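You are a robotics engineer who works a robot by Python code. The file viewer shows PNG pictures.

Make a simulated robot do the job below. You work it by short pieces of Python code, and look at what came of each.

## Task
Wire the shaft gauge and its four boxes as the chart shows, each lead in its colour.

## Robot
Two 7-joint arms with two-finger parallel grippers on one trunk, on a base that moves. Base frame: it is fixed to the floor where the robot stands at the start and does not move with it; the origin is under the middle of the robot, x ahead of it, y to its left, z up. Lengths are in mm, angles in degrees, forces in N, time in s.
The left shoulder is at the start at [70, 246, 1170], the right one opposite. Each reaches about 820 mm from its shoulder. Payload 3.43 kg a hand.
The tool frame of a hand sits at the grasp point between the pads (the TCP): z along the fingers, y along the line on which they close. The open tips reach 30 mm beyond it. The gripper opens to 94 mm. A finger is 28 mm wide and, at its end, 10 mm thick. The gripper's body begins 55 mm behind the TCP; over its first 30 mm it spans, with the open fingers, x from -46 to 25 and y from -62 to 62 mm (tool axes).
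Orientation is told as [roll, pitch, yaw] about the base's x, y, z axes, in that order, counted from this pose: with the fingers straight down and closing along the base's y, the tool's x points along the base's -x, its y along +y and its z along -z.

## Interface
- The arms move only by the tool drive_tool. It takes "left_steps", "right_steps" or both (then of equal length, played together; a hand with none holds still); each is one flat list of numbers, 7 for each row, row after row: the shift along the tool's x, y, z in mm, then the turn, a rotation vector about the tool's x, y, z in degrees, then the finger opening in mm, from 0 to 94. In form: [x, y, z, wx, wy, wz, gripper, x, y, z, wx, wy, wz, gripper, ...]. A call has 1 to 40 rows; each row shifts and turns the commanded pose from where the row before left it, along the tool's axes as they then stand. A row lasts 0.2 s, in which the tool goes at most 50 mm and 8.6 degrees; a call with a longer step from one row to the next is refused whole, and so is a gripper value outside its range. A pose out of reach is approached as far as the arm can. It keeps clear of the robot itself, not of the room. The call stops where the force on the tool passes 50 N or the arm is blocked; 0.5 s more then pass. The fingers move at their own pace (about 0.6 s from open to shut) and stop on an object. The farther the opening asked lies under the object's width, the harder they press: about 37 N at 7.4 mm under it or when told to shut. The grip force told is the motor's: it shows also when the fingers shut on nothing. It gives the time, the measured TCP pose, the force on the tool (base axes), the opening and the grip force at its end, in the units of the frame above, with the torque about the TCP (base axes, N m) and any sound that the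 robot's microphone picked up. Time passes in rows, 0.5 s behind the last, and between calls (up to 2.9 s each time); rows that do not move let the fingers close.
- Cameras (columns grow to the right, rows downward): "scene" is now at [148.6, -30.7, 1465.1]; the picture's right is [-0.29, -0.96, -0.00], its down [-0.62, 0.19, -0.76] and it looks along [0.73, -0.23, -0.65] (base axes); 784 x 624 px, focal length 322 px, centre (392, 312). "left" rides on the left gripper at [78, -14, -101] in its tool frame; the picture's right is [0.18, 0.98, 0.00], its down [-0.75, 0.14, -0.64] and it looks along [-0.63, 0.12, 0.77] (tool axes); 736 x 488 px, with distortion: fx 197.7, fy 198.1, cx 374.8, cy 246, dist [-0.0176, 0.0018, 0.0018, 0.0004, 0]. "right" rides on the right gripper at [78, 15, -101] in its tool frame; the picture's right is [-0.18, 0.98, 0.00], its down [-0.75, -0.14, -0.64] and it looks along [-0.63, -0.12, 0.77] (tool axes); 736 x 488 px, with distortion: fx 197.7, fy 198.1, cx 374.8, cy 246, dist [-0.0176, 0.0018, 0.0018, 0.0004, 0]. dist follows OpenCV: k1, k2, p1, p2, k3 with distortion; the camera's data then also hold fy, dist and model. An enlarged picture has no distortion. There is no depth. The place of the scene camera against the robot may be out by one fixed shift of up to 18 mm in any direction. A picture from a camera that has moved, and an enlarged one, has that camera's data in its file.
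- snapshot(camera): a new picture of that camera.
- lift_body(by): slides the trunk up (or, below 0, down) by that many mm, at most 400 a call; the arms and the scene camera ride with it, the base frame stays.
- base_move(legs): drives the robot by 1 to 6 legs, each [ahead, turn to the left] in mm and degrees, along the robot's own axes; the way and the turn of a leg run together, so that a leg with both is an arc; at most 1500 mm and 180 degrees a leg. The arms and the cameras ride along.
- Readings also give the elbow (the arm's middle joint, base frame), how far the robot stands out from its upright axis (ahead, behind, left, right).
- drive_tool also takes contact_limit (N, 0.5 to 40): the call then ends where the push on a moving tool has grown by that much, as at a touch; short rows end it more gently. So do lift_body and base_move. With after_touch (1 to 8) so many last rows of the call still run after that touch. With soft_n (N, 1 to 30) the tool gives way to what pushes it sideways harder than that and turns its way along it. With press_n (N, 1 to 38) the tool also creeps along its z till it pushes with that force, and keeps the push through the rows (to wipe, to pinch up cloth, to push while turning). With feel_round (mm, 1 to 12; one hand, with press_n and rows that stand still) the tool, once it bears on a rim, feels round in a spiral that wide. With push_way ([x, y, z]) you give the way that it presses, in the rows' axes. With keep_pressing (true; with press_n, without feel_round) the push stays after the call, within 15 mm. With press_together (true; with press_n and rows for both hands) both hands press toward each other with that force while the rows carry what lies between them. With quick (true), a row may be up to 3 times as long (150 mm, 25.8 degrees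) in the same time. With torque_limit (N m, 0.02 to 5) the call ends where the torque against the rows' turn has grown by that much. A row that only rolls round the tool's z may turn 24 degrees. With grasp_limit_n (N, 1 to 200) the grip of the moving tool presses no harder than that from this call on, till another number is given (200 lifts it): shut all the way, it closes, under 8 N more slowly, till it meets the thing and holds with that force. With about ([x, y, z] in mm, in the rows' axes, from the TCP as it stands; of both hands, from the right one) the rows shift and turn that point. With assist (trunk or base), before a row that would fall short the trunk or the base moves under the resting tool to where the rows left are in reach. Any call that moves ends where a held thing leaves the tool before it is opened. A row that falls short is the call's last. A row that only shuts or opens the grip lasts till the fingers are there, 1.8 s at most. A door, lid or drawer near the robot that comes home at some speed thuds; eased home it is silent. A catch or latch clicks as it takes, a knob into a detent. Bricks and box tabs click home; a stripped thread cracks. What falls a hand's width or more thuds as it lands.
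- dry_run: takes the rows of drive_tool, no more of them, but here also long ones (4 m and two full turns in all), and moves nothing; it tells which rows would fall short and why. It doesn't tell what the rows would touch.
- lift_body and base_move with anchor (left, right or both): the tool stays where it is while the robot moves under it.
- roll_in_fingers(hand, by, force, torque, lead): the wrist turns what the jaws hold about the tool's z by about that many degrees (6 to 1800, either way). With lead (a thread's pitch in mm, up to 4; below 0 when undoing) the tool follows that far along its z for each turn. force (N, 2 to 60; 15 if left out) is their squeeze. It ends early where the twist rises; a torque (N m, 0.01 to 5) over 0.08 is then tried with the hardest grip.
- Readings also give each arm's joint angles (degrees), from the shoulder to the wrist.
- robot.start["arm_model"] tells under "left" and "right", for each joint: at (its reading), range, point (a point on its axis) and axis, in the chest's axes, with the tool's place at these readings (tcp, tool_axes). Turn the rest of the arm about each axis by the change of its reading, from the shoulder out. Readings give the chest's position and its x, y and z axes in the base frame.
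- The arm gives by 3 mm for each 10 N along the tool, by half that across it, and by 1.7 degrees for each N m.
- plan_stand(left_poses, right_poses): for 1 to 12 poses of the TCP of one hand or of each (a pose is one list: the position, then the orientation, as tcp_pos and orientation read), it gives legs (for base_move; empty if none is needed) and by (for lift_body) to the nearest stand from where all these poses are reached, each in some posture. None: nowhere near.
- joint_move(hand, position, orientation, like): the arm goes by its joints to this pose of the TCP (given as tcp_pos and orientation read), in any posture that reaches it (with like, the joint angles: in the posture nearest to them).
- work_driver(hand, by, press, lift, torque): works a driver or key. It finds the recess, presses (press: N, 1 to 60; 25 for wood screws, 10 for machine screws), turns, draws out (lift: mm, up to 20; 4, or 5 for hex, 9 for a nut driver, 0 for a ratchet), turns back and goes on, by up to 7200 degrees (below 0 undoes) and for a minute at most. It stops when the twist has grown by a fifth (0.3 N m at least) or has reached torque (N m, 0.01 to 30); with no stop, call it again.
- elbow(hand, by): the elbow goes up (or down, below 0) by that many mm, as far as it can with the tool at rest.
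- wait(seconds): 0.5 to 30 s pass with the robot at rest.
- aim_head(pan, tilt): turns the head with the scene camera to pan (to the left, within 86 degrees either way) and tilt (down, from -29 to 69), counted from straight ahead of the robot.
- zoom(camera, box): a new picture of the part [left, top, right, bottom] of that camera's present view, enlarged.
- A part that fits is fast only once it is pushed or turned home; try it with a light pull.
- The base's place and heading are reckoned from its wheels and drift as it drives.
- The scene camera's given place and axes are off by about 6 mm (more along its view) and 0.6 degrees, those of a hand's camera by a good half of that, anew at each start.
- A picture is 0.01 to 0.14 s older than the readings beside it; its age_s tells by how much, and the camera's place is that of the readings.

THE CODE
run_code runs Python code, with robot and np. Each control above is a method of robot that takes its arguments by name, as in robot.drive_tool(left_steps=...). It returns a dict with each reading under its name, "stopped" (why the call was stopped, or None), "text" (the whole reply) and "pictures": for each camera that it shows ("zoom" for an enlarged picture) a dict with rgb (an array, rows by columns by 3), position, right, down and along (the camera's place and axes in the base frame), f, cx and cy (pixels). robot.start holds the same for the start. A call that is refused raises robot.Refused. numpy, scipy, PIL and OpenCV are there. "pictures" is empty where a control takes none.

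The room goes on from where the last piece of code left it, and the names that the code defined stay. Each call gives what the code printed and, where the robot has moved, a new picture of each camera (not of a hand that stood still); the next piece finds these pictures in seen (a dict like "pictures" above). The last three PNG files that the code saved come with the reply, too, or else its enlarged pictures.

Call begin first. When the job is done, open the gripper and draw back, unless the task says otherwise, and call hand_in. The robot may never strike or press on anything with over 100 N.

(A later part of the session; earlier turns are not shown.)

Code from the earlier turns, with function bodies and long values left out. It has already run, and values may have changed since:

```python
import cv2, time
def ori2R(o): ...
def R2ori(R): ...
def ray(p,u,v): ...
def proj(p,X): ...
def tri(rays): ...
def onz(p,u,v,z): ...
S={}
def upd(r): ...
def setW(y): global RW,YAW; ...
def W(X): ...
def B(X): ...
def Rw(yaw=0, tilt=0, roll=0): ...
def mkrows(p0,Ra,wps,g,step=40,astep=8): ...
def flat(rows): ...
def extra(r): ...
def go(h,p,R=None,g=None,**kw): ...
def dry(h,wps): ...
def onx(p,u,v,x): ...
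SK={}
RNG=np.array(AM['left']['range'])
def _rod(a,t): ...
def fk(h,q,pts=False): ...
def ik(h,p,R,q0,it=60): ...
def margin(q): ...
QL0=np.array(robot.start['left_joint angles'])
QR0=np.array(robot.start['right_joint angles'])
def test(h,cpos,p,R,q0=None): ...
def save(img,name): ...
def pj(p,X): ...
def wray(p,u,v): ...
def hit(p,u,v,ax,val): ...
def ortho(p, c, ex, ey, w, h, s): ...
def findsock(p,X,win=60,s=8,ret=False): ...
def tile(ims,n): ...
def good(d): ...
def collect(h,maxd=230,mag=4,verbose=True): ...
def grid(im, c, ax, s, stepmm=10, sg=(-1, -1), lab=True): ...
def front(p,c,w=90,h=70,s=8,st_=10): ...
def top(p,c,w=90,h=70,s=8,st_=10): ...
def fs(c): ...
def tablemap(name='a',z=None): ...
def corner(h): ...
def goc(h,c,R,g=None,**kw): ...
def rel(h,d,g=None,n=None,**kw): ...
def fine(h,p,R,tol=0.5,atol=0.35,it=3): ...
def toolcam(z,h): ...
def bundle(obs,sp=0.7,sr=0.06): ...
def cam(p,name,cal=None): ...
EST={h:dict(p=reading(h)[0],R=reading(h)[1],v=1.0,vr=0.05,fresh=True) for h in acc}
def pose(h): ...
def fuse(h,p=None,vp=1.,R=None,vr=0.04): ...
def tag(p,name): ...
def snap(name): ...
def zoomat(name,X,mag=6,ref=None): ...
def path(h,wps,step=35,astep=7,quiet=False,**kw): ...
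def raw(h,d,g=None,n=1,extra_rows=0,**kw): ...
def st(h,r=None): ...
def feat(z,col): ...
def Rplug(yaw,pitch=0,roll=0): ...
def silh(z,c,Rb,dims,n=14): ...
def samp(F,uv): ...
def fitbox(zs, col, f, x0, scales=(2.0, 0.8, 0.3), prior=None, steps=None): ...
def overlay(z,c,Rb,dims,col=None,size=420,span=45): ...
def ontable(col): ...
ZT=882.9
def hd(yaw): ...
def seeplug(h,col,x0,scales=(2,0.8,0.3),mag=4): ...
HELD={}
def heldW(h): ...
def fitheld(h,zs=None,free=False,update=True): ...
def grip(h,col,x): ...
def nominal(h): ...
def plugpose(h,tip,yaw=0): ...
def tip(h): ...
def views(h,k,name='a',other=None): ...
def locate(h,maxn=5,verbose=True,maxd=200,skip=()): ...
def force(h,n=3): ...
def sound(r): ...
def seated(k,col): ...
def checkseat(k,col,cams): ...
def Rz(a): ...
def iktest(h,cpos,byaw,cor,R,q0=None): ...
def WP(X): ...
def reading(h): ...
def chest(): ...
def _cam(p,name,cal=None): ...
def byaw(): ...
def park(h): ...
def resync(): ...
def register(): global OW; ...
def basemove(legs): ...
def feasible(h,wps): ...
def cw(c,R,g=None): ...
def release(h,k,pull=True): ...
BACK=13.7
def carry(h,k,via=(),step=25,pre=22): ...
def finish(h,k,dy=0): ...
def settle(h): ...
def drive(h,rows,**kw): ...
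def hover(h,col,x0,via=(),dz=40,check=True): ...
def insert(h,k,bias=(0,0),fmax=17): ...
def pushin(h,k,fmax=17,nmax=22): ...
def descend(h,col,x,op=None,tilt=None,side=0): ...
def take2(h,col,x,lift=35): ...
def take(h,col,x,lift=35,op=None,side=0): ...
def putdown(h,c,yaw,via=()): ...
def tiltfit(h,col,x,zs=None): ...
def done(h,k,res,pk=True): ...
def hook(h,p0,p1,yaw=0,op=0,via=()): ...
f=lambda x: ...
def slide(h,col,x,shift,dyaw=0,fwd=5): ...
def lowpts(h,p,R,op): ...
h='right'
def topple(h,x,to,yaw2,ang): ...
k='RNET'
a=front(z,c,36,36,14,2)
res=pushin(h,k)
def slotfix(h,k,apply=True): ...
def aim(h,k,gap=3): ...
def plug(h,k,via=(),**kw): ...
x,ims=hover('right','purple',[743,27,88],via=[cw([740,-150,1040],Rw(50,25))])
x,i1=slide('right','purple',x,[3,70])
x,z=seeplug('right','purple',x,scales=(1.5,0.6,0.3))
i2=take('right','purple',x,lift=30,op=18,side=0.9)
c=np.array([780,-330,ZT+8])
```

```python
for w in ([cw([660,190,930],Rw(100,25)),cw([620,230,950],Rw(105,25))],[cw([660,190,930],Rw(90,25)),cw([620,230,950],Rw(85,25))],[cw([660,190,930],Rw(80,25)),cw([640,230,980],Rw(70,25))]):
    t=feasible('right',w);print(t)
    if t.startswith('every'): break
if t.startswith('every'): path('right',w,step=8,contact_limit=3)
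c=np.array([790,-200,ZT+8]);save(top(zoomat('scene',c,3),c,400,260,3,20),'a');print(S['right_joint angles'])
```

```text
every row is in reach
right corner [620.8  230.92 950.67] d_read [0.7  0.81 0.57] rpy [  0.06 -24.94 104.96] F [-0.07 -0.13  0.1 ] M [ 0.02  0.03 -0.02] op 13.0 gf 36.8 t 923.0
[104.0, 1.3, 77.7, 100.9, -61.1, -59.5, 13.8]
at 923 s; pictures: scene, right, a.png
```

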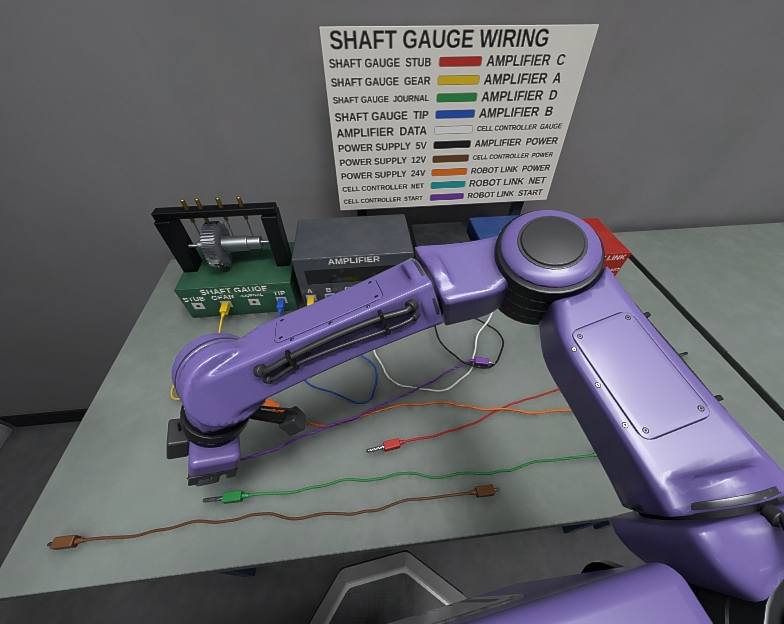

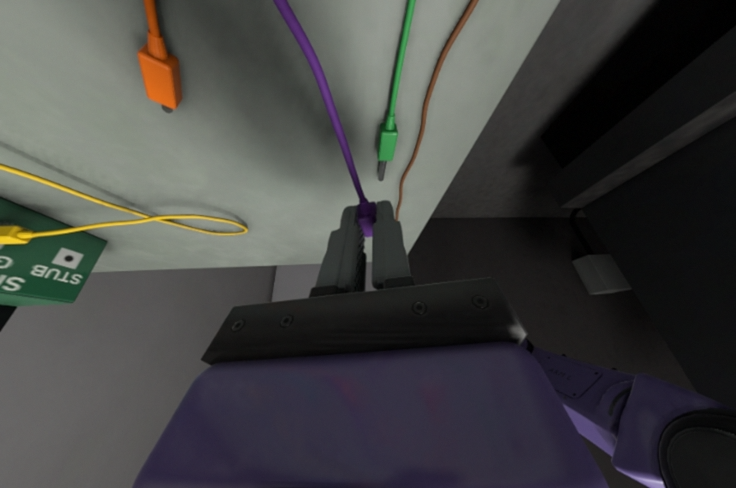

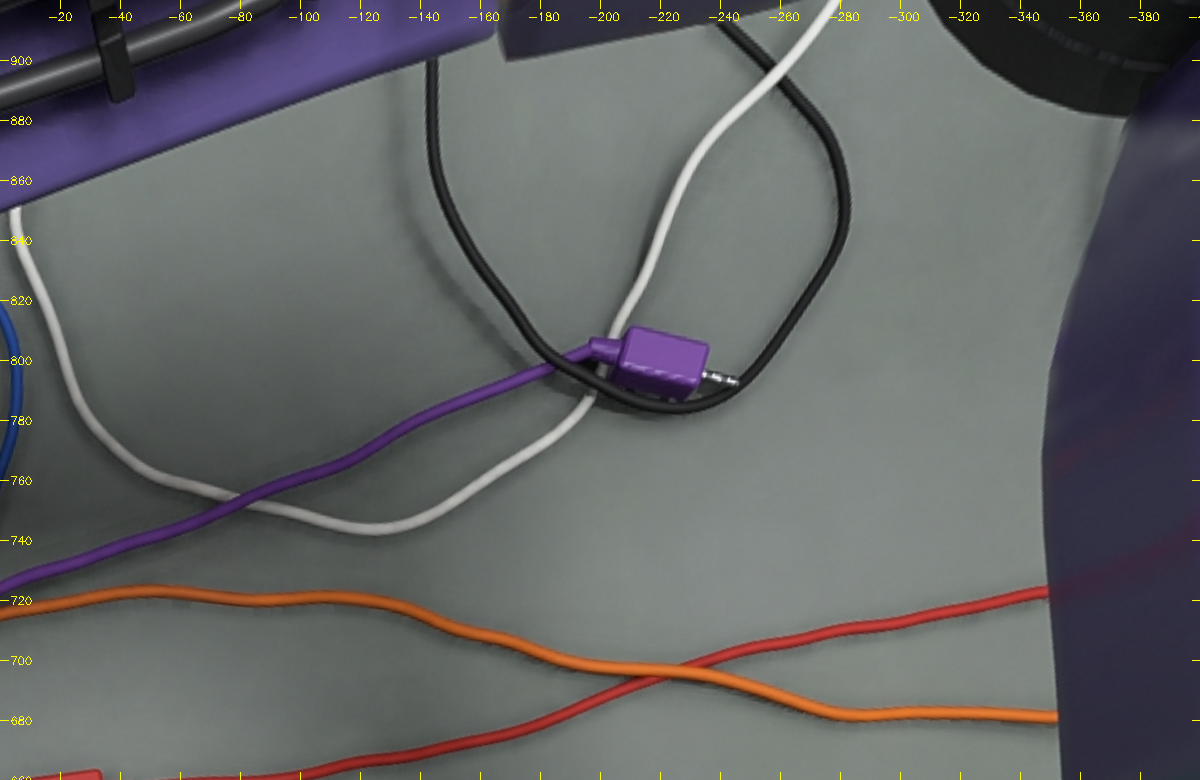

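```python
for w in ([cw([610,265,1020],Rw(105,25)),cw([600,275,1130],Rw(105,25))],[cw([615,245,1020],Rw(105,25)),cw([610,245,1160],Rw(105,30))],[cw([615,230,1020],Rw(105,25)),cw([610,220,1180],Rw(105,35))]):
    t=feasible('right',w);print(t)
    if t.startswith('every'): break
if t.startswith('every'): path('right',w,step=8,contact_limit=3)
c=np.array([790,-150,ZT+8]);save(top(zoomat('scene',c,3),c,400,260,3,20),'a');print(S['right_joint angles'])
```

```text
every row is in reach
right corner [ 600.6   274.92 1130.09] d_read [ 0.33 -0.04  0.05] rpy [ -0. -25. 105.] F [ 0.63 -0.33  0.2 ] M [-0.01  0.03 -0.02] op 13.0 gf 36.9 t 931.6
[119.0, -6.2, 93.6, 84.9, -35.8, -80.2, 16.7]
at 932 s; pictures: scene, right, a.png
```

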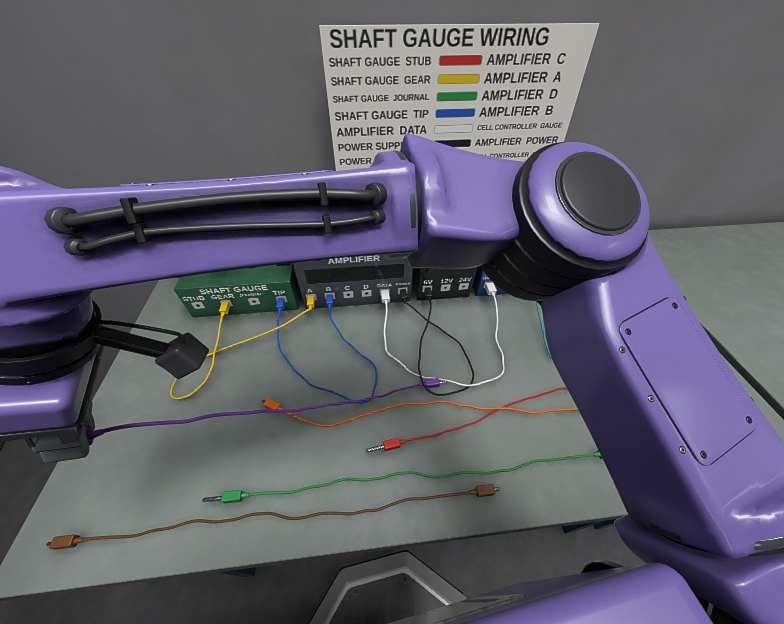

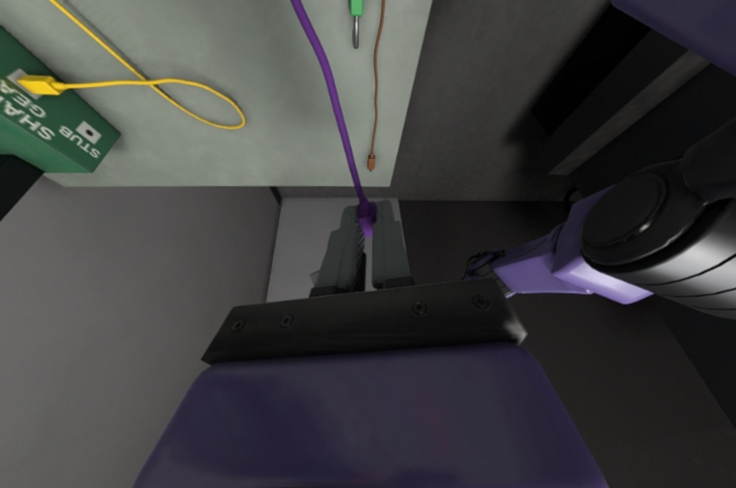

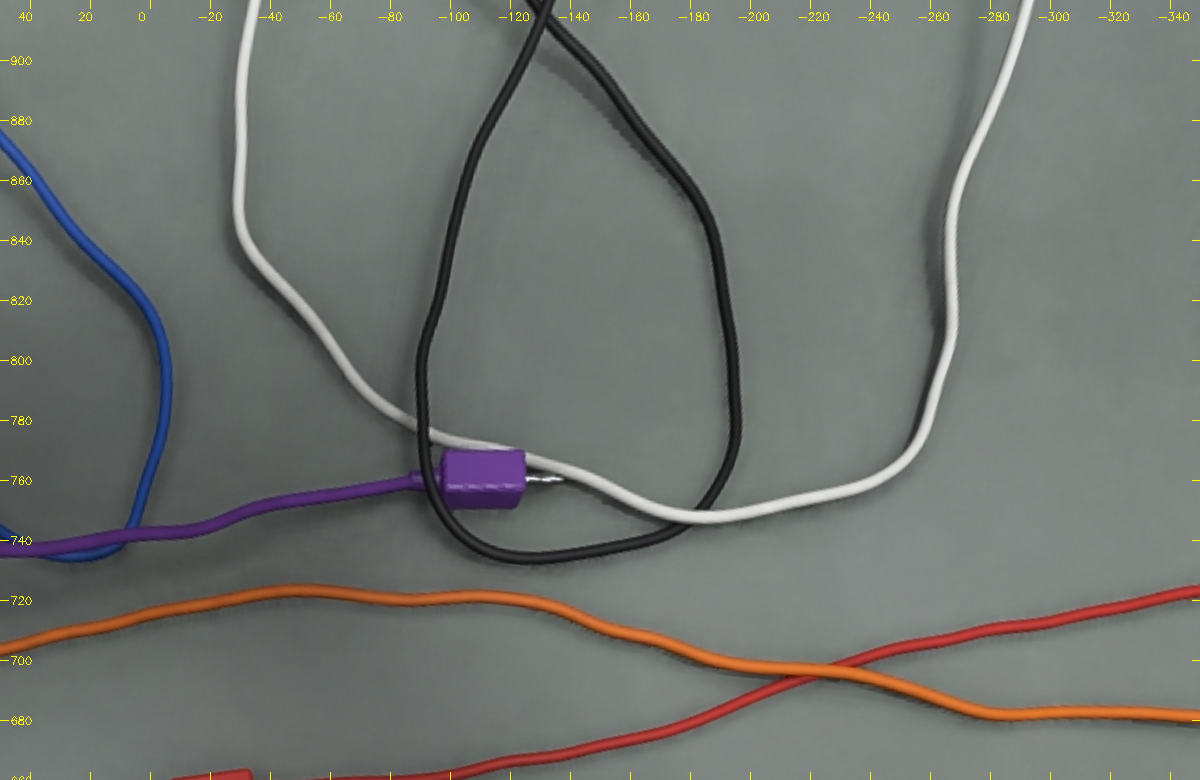

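```python
print(st('right')); print(HELD)
import inspect
tablemap()
```

```text
right corner [ 600.6   274.92 1130.09] d_read [ 0.33 -0.04  0.05] rpy [ -0. -25. 105.] F [ 0.63 -0.33  0.2 ] M [-0.01  0.03 -0.02] op 13.0 gf 36.9 t 931.6
None
{'right': {'col': 'purple', 'c': array([-2.21,  0.  , 27.89]), 'R': array([[-0.91,  0.  , -0.42],
       [ 0.  ,  1.  ,  0.  ],
       [ 0.42,  0.  , -0.91]])}}
at 932 s; pictures: a.png
```

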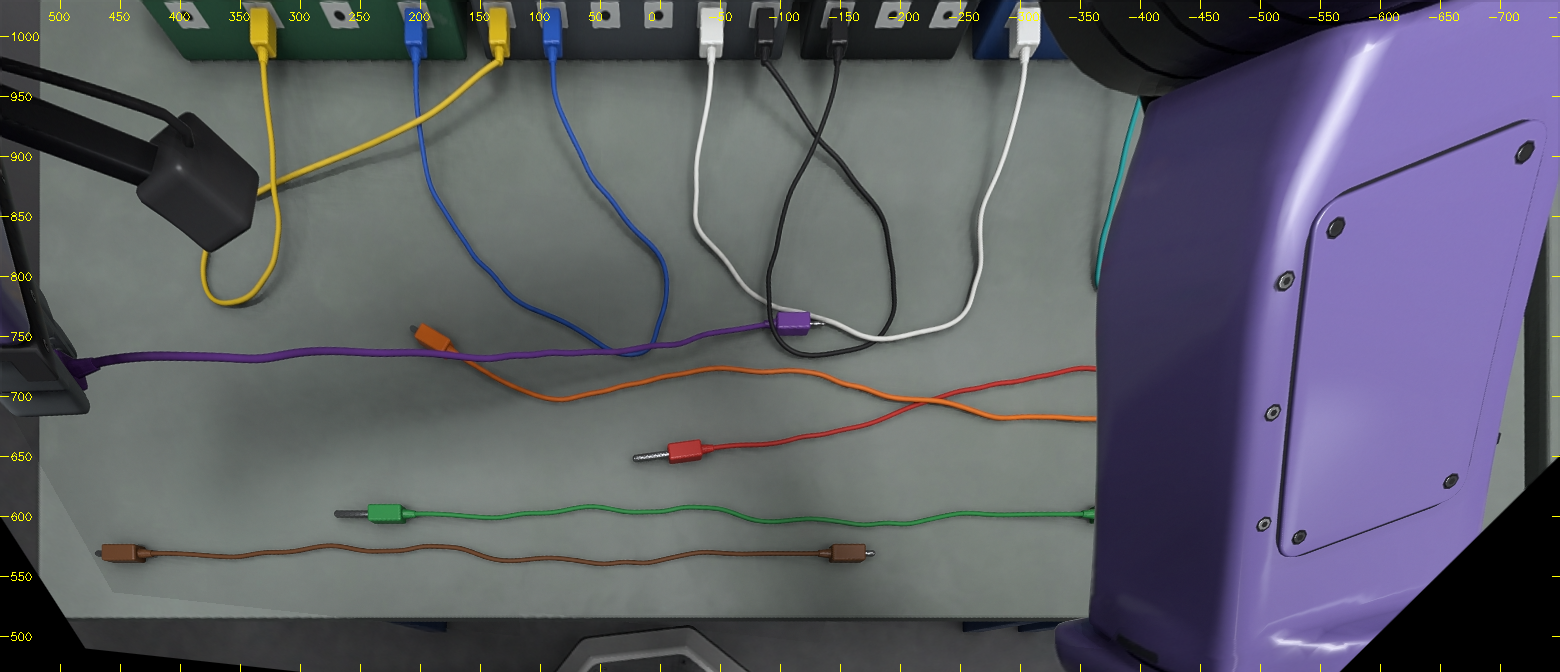

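```python
z=zoomat('scene',np.array([760,-100,890.]),6);save(z['rgb'],'a')
```

```text
at 932 s; pictures: a.png
```

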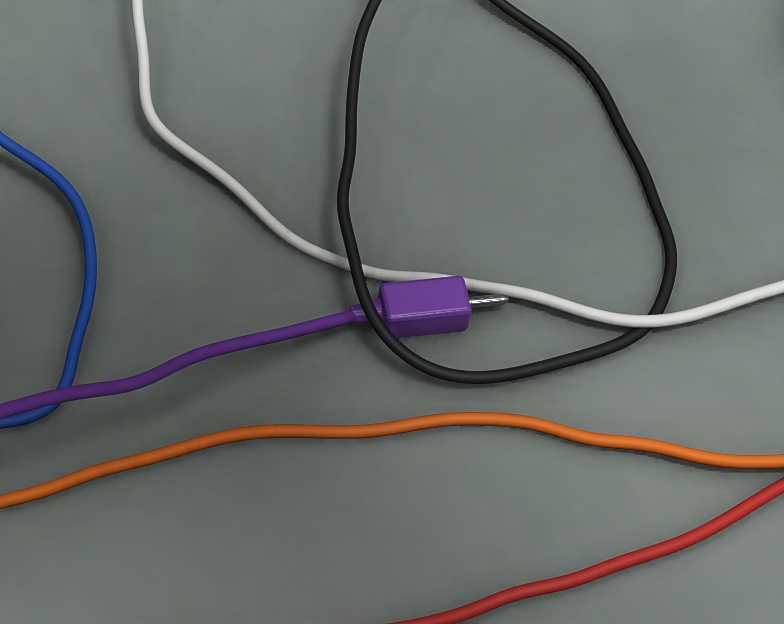

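```python
for wps in ([cw([620,250,1220],Rw(95,40)),cw([650,220,1320],Rw(85,60)),cw([660,220,1400],Rw(80,75))],
            [cw([620,250,1220],Rw(95,40)),cw([680,180,1350],Rw(70,60)),cw([720,180,1480],Rw(60,85))]):
    print(feasible('right',wps)[:400])
```

```text
every row is in reach
every row is in reach
at 932 s; pictures: scene
```

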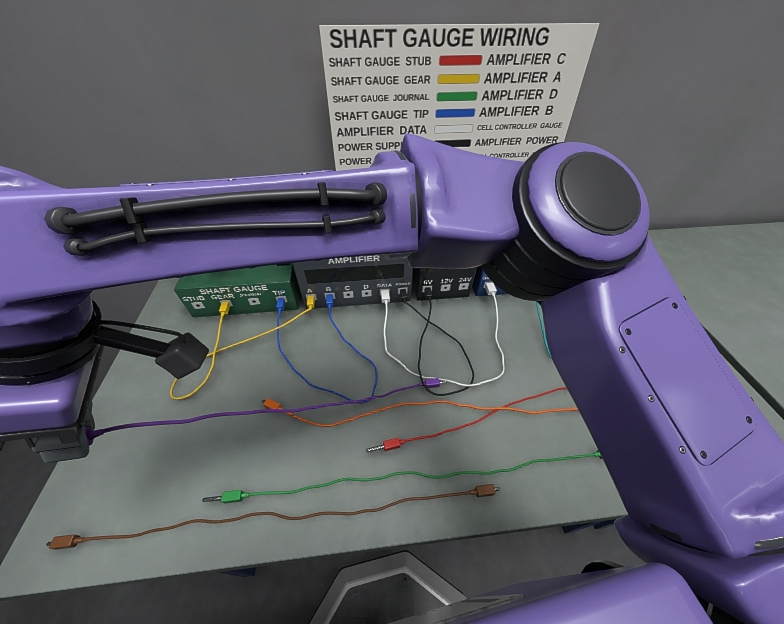

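```python
r=path('right',[cw([620,260,1220],Rw(95,40)),cw([650,240,1320],Rw(85,60))],step=6,astep=2,contact_limit=3)
print(S['right_elbow'] if 'right_elbow' in S else [k for k in S])
z=zoomat('scene',np.array([740,-20,930.]),3);save(z['rgb'],'a')
```

```text
right corner [ 648.76  239.39 1320.1 ] d_read [-0.46 -0.24  0.02] rpy [ -0.06 -60.12  85.04] F [-0.07 -0.13 -0.4 ] M [ 0.02 -0.    0.02] op 13.0 gf 36.9 t 940.1
[535.3, -441.7, 1330.6]
at 940 s; pictures: scene, right, a.png
```

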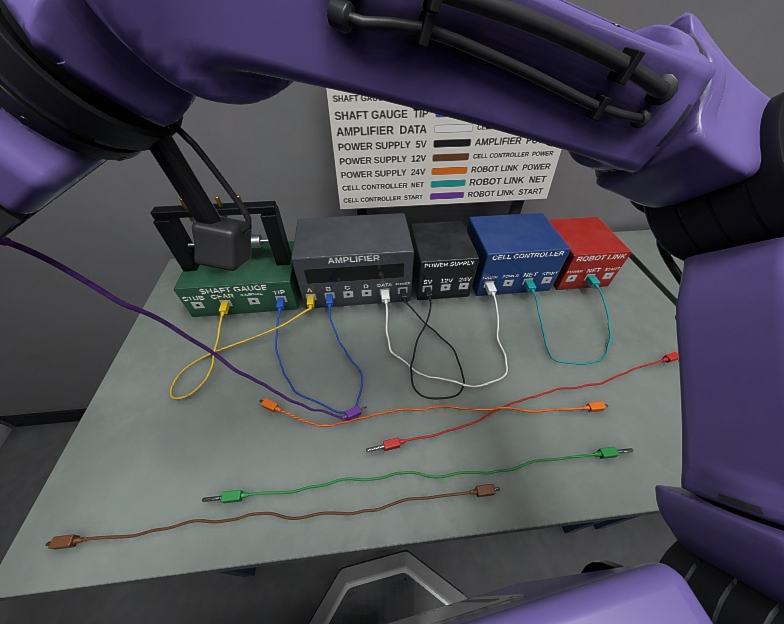

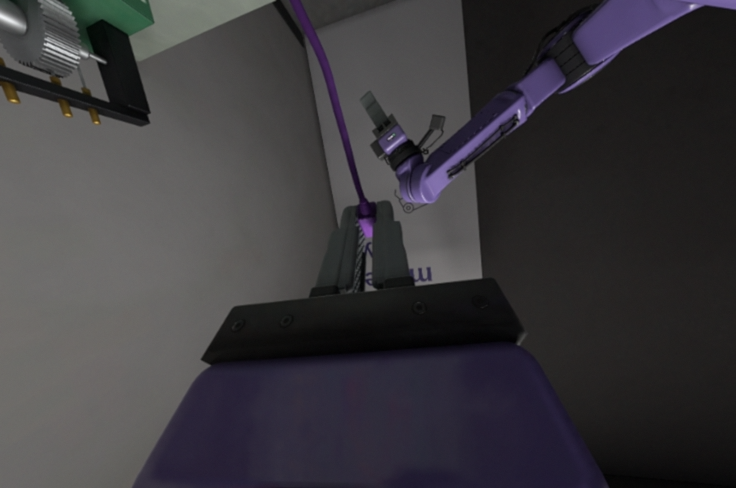

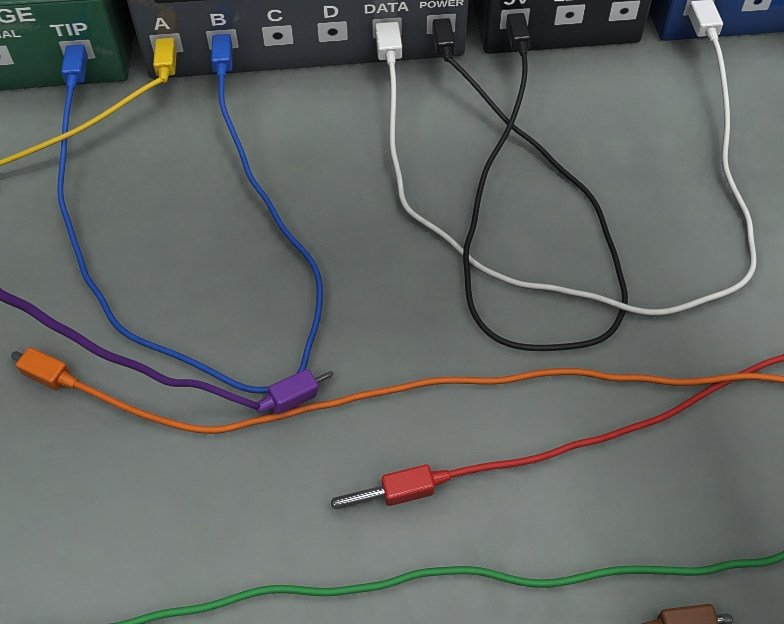

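```python
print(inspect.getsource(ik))
wps=[cw([700,100,1400],Rw(65,70)),cw([720,20,1450],Rw(50,75)),cw([720,-250,1450],Rw(10,70)),cw([660,-560,1450],Rw(-10,60)),cw([660,-560,1380],Rw(-10,55)),cw([680,-400,1300],Rw(0,45)),cw([720,-330,1150],Rw(0,30))]
print(feasible('right',wps)[:600])
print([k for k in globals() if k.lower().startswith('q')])
q0=np.array(robot.start['right_joint angles']) if 'right_joint angles' in robot.start else None;print(q0,RNG)
```

```text
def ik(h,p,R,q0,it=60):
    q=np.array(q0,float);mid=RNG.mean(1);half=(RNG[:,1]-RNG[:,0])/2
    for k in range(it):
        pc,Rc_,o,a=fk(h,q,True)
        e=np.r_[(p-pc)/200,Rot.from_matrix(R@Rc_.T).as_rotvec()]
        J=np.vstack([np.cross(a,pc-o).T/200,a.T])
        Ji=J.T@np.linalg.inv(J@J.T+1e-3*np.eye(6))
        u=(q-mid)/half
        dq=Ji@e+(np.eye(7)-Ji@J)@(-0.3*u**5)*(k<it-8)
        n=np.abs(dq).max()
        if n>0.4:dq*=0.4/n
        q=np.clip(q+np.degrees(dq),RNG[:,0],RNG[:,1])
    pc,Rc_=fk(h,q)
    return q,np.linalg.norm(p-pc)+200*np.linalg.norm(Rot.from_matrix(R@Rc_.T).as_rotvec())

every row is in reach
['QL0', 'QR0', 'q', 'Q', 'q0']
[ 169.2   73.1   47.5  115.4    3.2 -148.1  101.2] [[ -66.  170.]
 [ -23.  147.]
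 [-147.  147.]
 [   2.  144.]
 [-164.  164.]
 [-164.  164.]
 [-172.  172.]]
at 940 s; pictures: scene
```

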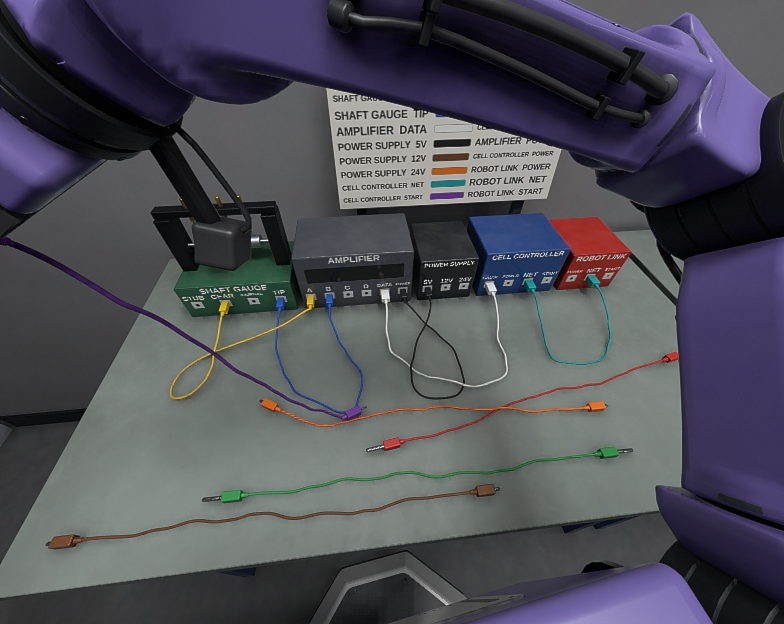

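```python
print(QR0,QL0,S['right_joint angles'],S['left_joint angles'])
cp,by=chest()[0],byaw()
qpre,e=iktest('right',cp,by,[800,-430,1000],Rw(0,25),QR0);print(qpre,e)
def pickm(h,x,y,yaw,q0):
    q,e=iktest(h,cp,by,[x,y,1000],Rw(yaw/2,25),q0);q,e=iktest(h,cp,by,np.array([x,y,882])-BACK*hd(yaw),Rw(yaw,25),q)
    return margin(q) if e<1 else -e
for yaw in(-120,-90,-60,-30,0,45,90):
    print('yaw',yaw)
    for x in(720,650,580):
        print('  x',x,[int(pickm('right',x,y,yaw,qpre)) for y in(0,-150,-300,-400,-480,-560,-640)])
```

```text
[ 169.2   73.1   47.5  115.4    3.2 -148.1  101.2] [ 153.6    7.8   58.2   78.2   11.3 -113.9   90.5] [125.0, 18.3, 102.7, 98.8, -51.4, -54.3, 29.6] [149.5, 106.5, 60.3, 114.7, -55.8, -119.9, 51.2]
[110.97 105.1   79.02 118.21 -71.43 -92.21  47.73] 3.6685015444135524e-13
yaw -120
  x 720 [-60, 2, 9, 3, -56, 0, 16]
  x 650 [-79, 0, 8, -113, -40, 3, 18]
  x 580 [-106, -1, -225, -69, -21, 8, 22]
yaw -90
  x 720 [-6, 5, 11, -10, 15, 32, 41]
  x 650 [-32, 2, -31, -11, 9, 20, 28]
  x 580 [-65, -1, -155, -106, -13, 10, 15]
yaw -60
  x 720 [4, 10, 4, 7, 14, 25, 32]
  x 650 [0, 1, -93, -53, 3, 15, 20]
  x 580 [-26, -97, -454, -233, -65, 5, 8]
yaw -30
  x 720 [13, 3, -21, 4, 13, 25, 27]
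  x 650 [4, -81, -197, -86, 3, 12, 15]
  x 580 [0, -181, -370, -175, -18, 1, 6]
yaw 0
  x 720 [14, -25, -26, 7, 18, 23, 27]
  x 650 [5, -183, -206, -29, 9, 11, 17]
  x 580 [-5, -562, -273, -79, -25, 2, 8]
yaw 45
  x 720 [9, 0, 8, 21, 28, 31, 39]
  x 650 [-12, -166, -36, 11, 15, 20, 28]
  x 580 [-119, -433, -155, 1, 4, 10, 18]
yaw 90
  x 720 [19, 14, 23, 36, 42, 47, 41]
  x 650 [6, 0, 10, 25, 29, 34, 44]
  x 580 [-59, -159, 0, 14, 17, 23, 32]
at 940 s; pictures: none, as the robot has not moved
```

```python
r=path('right',[cw([690,140,1375],Rw(70,68)),cw([720,30,1430],Rw(50,72)),cw([720,10,1470],Rw(45,72))],step=8,astep=2.5,contact_limit=3)
print(S['right_joint angles'])
z=zoomat('scene',np.array([720,0,990.]),2.5);save(z['rgb'],'a')
```

```text
right corner [ 719.85    9.29 1469.45] d_read [-0.03 -0.16 -0.12] rpy [  0.78 -72.    44.07] F [ 0.32 -0.01 -0.4 ] M [ 0.03 -0.03 -0.02] op 13.0 gf 37.0 t 952.2
[148.1, 47.4, 98.7, 105.1, -53.7, -74.7, 60.1]
at 952 s; pictures: scene, right, a.png
```

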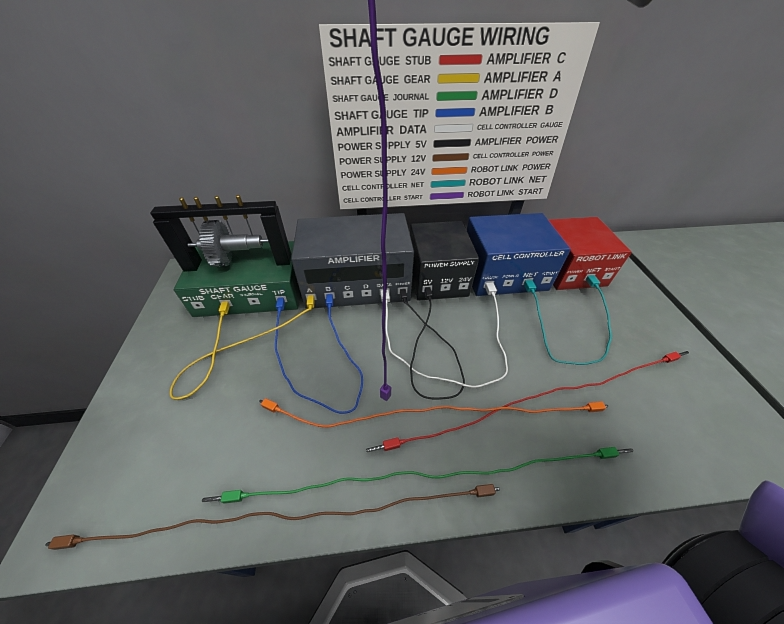

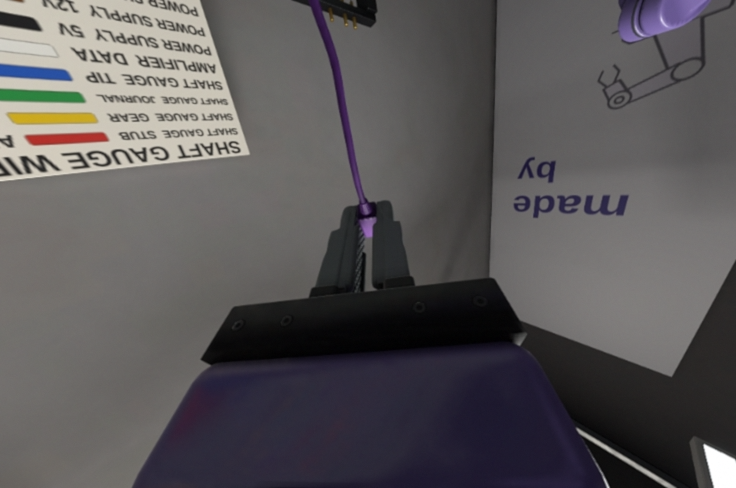

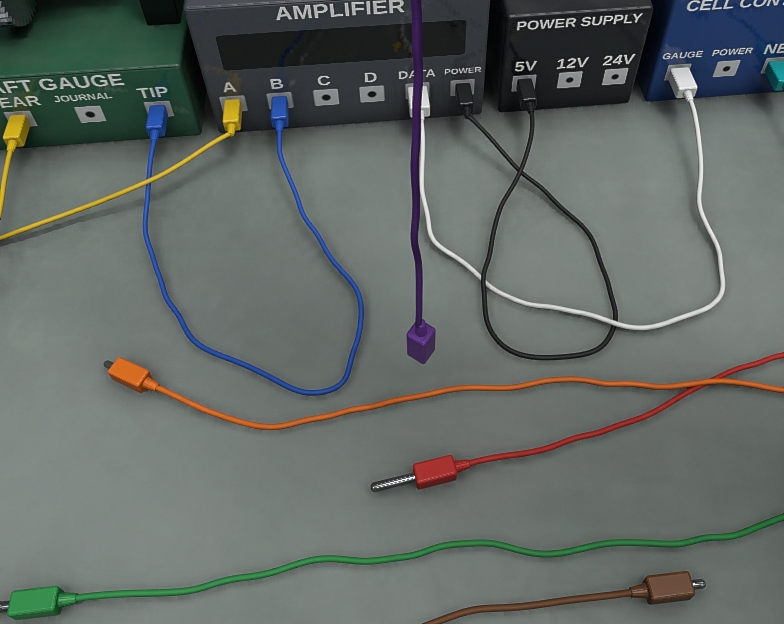

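```python
wps=[cw([720,-250,1470],Rw(15,70)),cw([700,-600,1470],Rw(-10,62))]
print(feasible('right',wps)[:300])
r=path('right',wps,step=16,astep=3,quiet=True);upd(robot.wait(seconds=3));st('right')
z=zoomat('scene',np.array([670,-590,930.]),3);save(z['rgb'],'a')
```

```text
every row is in reach
right corner [ 699.27 -601.28 1470.77] d_read [ 0.01 -0.27  0.05] rpy [ -0.24 -61.92 -10.02] F [-0.5   0.26 -0.2 ] M [ 0.03 -0.03  0.  ] op 13.0 gf 37.1 t 965.5
at 966 s; pictures: scene, right, a.png
```

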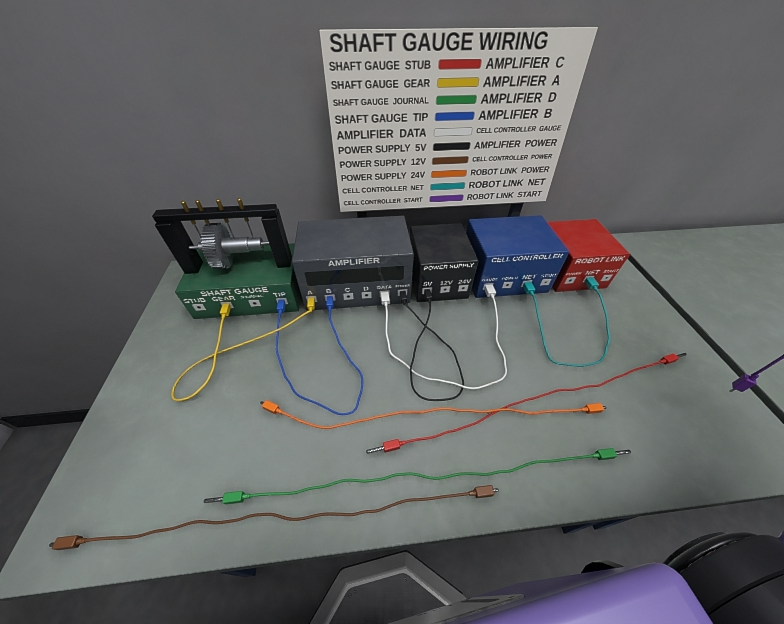

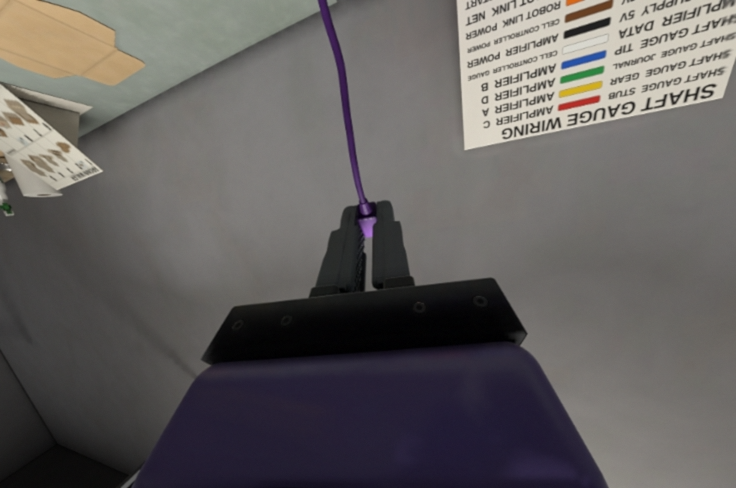

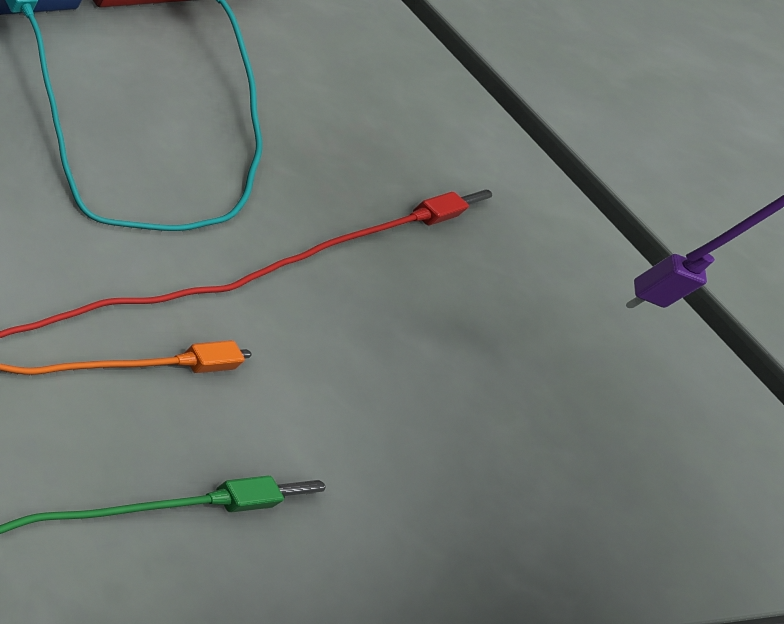

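```python
p=snap('scene');o,Rc_=cam(p,'scene')
from scipy.optimize import least_squares
s=least_squares(lambda x:np.array(pj(p,np.array([x[0],-595,x[1]])))-[743,383],[680,950]);print(s.x,chest()[0])
zt=s.x[1]-14-14;dz=zt-ZT;print('tip above bench',dz)
zz=1470-dz
wps=[cw([700,-600,zz+3],Rw(-10,60)),cw([700,-570,zz-20],Rw(-10,58)),cw([700,-500,zz-70],Rw(-10,55)),cw([710,-400,zz-160],Rw(-8,45))]
print(feasible('right',wps)[:300])
r=path('right',wps[:3],step=6,astep=3,quiet=True);r=path('right',wps[3:],step=12,astep=3)
z=zoomat('scene',np.array([670,-560,900.]),4);save(z['rgb'],'a')
```

```text
[659.28 985.34] [ 311.68   11.29 1170.6 ]
tip above bench 74.43777911896791
every row is in reach
right corner [ 709.44 -399.98 1235.7 ] d_read [-0.42  0.04  0.09] rpy [ -0.16 -45.04  -7.77] F [ 0.29  0.41 -0.5 ] M [ 0.05  0.02 -0.02] op 13.0 gf 37.1 t 978.7
at 979 s; pictures: scene, right, a.png
```

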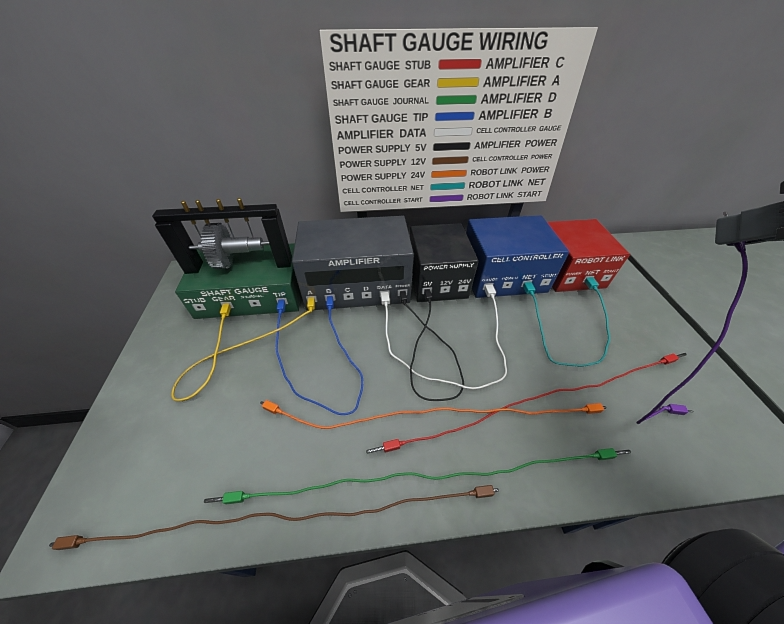

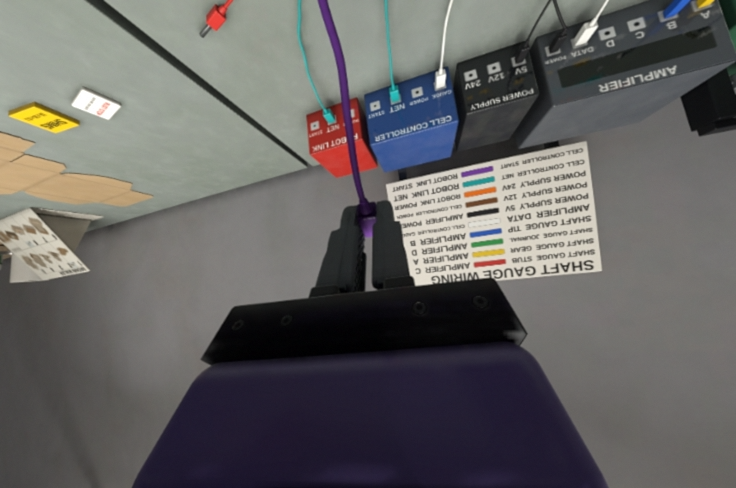

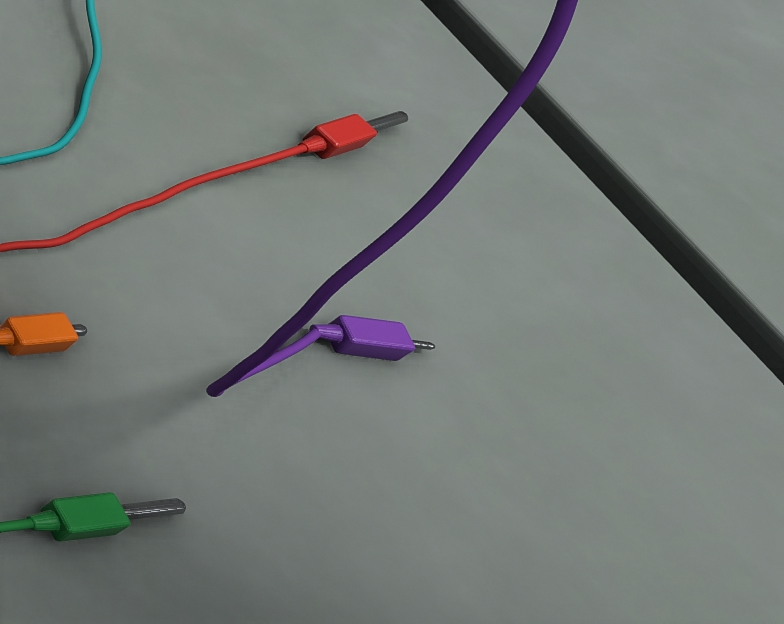

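```python
h='right';k='CSTART'
ok=carry(h,k,[cw([790,-415,1130],Rw(0,30)),cw([880,-428,990],Rw(0,25))])
if ok:
    im=aim(h,k);ims=[im]+fitheld(h,update=False);locate(h);print(tip(h)-SK[k]);save(tile(ims,3),'c')
```

```text
right corner [ 922.55 -427.61  921.13] d_read [-0.24  0.81  0.9 ] rpy [  0. -25.  -0.] F [-0.16  0.16 -0.2 ] M [-0.01  0.01  0.  ] op 13.0 gf 37.0 t 983.8
slot [ 0.   -0.28  0.22] 17.2 18.9
tip-sock [-12.01  -0.04   0.55]
slot [0.   0.7  1.02] 17.1 17.4
tip-sock [-4.97 -0.75 -1.05]
slot [ 0.   -0.19  0.38] 17.5 15.1
tip-sock [-2.9   0.23 -0.45]
held fit [-0.38 -0.27  0.06  0.26  0.27 -0.22] score 0.16 centre in tool [-1.89 -0.27 27.68]
locate right [-0.82  0.01  0.54 -0.09 -0.01  0.02] ['CPOW', 'RPOW', 'RSTART', '24V'] maxres 0.01
[-3.7   0.16  0.14]
at 987 s; pictures: scene, right, c.png
```

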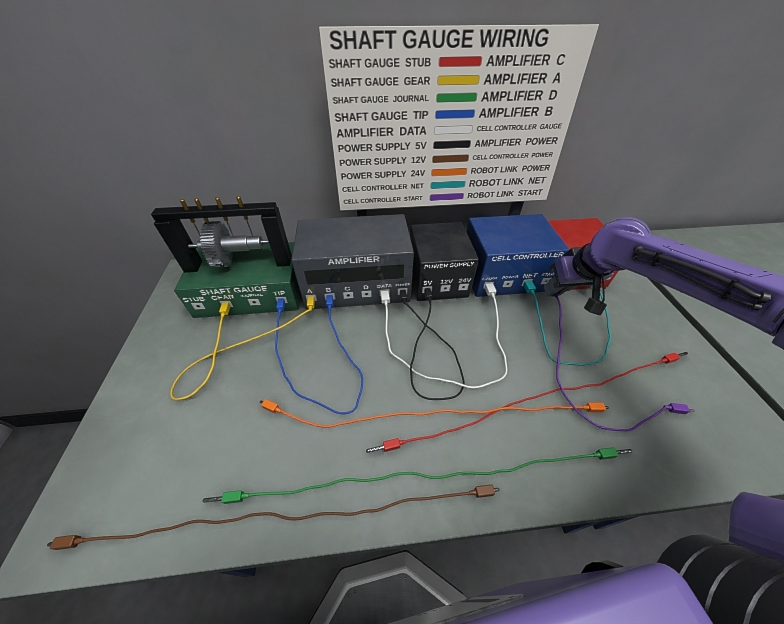

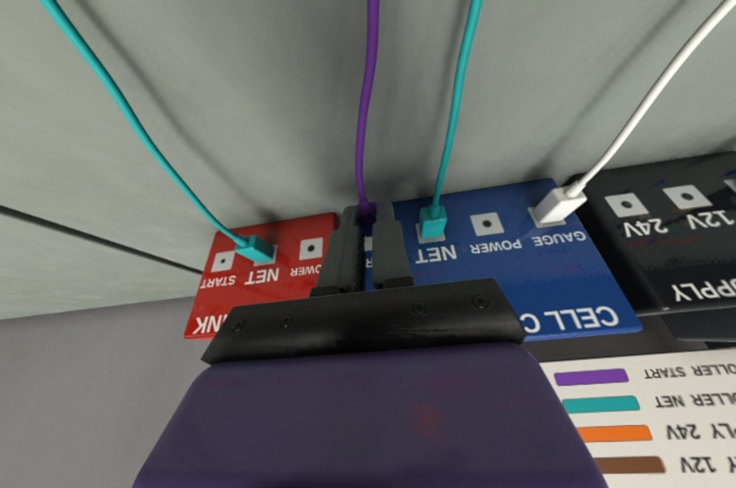

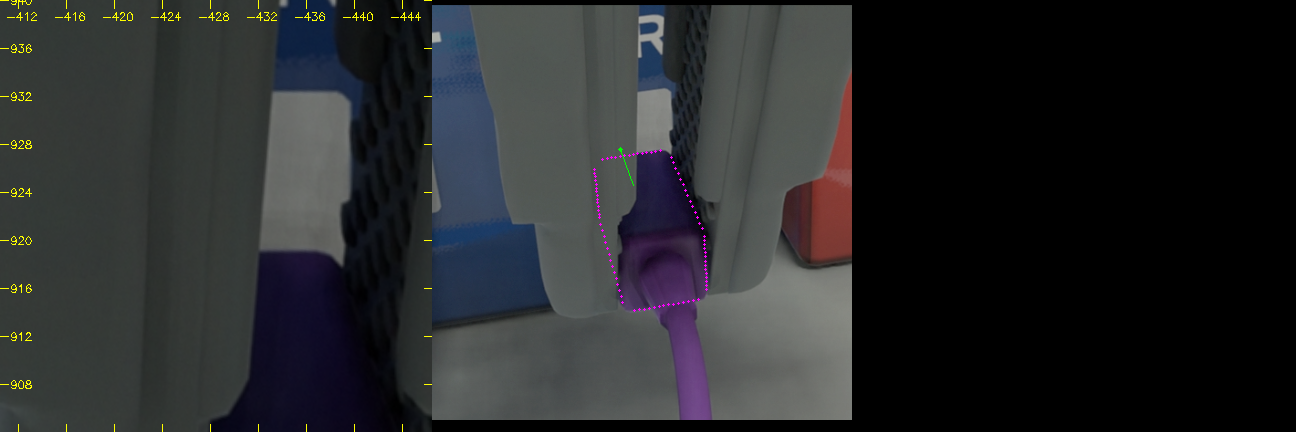

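```python
res=insert(h,k);print(res);done(h,k,res);tablemap()
```

```text
[ 0.6  0.  -0. ] [ 0.  -0.3 -0.2] [-0.02  0.    0.01]
   [ 2.1  0.  -0. ] [ 0.  -0.  -0.4] [0. 0. 0.]
   [ 3.6  0.  -0. ] [-1.8  0.9 -0.2] [0.05 0.06 0.04]
   [ 5.1  0.  -0. ] [ 0.1  2.3 -2. ] [0.01 0.08 0.05]
   [ 6.6  0.6 -0.5] [-2.1  3.  -0.9] [0.05 0.11 0.05]
   [ 8.1  1.3 -0.5] [-4.4  1.8 -0.6] [0.03 0.14 0.06]
   [ 9.6  1.8 -0.5] [-2.2  3.3 -0.5] [0.05 0.06 0.13]
   [11.1  2.6 -0.5] [-4.3  1.8 -0.7] [0.06 0.13 0.09]
   [12.6  3.  -0.5] [-6.   0.8 -1.6] [0.03 0.21 0.  ]
   [14.1  3.  -0.9] [-7.9 -0.9 -1.4] [-0.    0.24  0.  ]
   [15.6  3.  -1.3] [-9.2 -1.7 -0.6] [-0.05  0.2  -0.06]
   >> heard: snap
   [17.1  2.6 -1.3] [-8.1 -1.  -0.8] [-0.04  0.19  0.  ]
   [18.6  2.6 -1.3] [-9.4 -0.8 -0.8] [-0.04  0.23  0.  ]
   [20.1  2.6 -1.3] [-12.1  -0.3  -0.9] [0.01 0.24 0.01]
   [21.6  2.6 -1.3] [-16.7   0.1  -0.7] [-0.06  0.3   0.02]
   [23.1  2.6 -1.3] [-18.6  -1.4  -0.2] [-0.03  0.38  0.01]
snap True unloaded depth 16.0 of 14.0
home
pull [ 5.75 -3.48  0.44] 11.799435818187703
right corner [ 913.68 -426.32  957.04] d_read [2.14 0.79 0.59] rpy [ -0.1  -25.01   0.06] F [-0.5   0.26  0.6 ] M [ 0.01 -0.03  0.03] op 19.9 gf 0.0 t 1015.6
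locate right [-0.5  -0.47  1.3   0.05 -0.06 -0.16] ['CPOW', 'RSTART', '24V'] maxres 0.03
seat CSTART purple [-1.05  0.09 -0.03  0.95] score 0.27
seat CSTART purple [-0.79 -0.3   0.31  2.14] score 0.37
at 1018 s; pictures: scene, right, b.png, a.png
```

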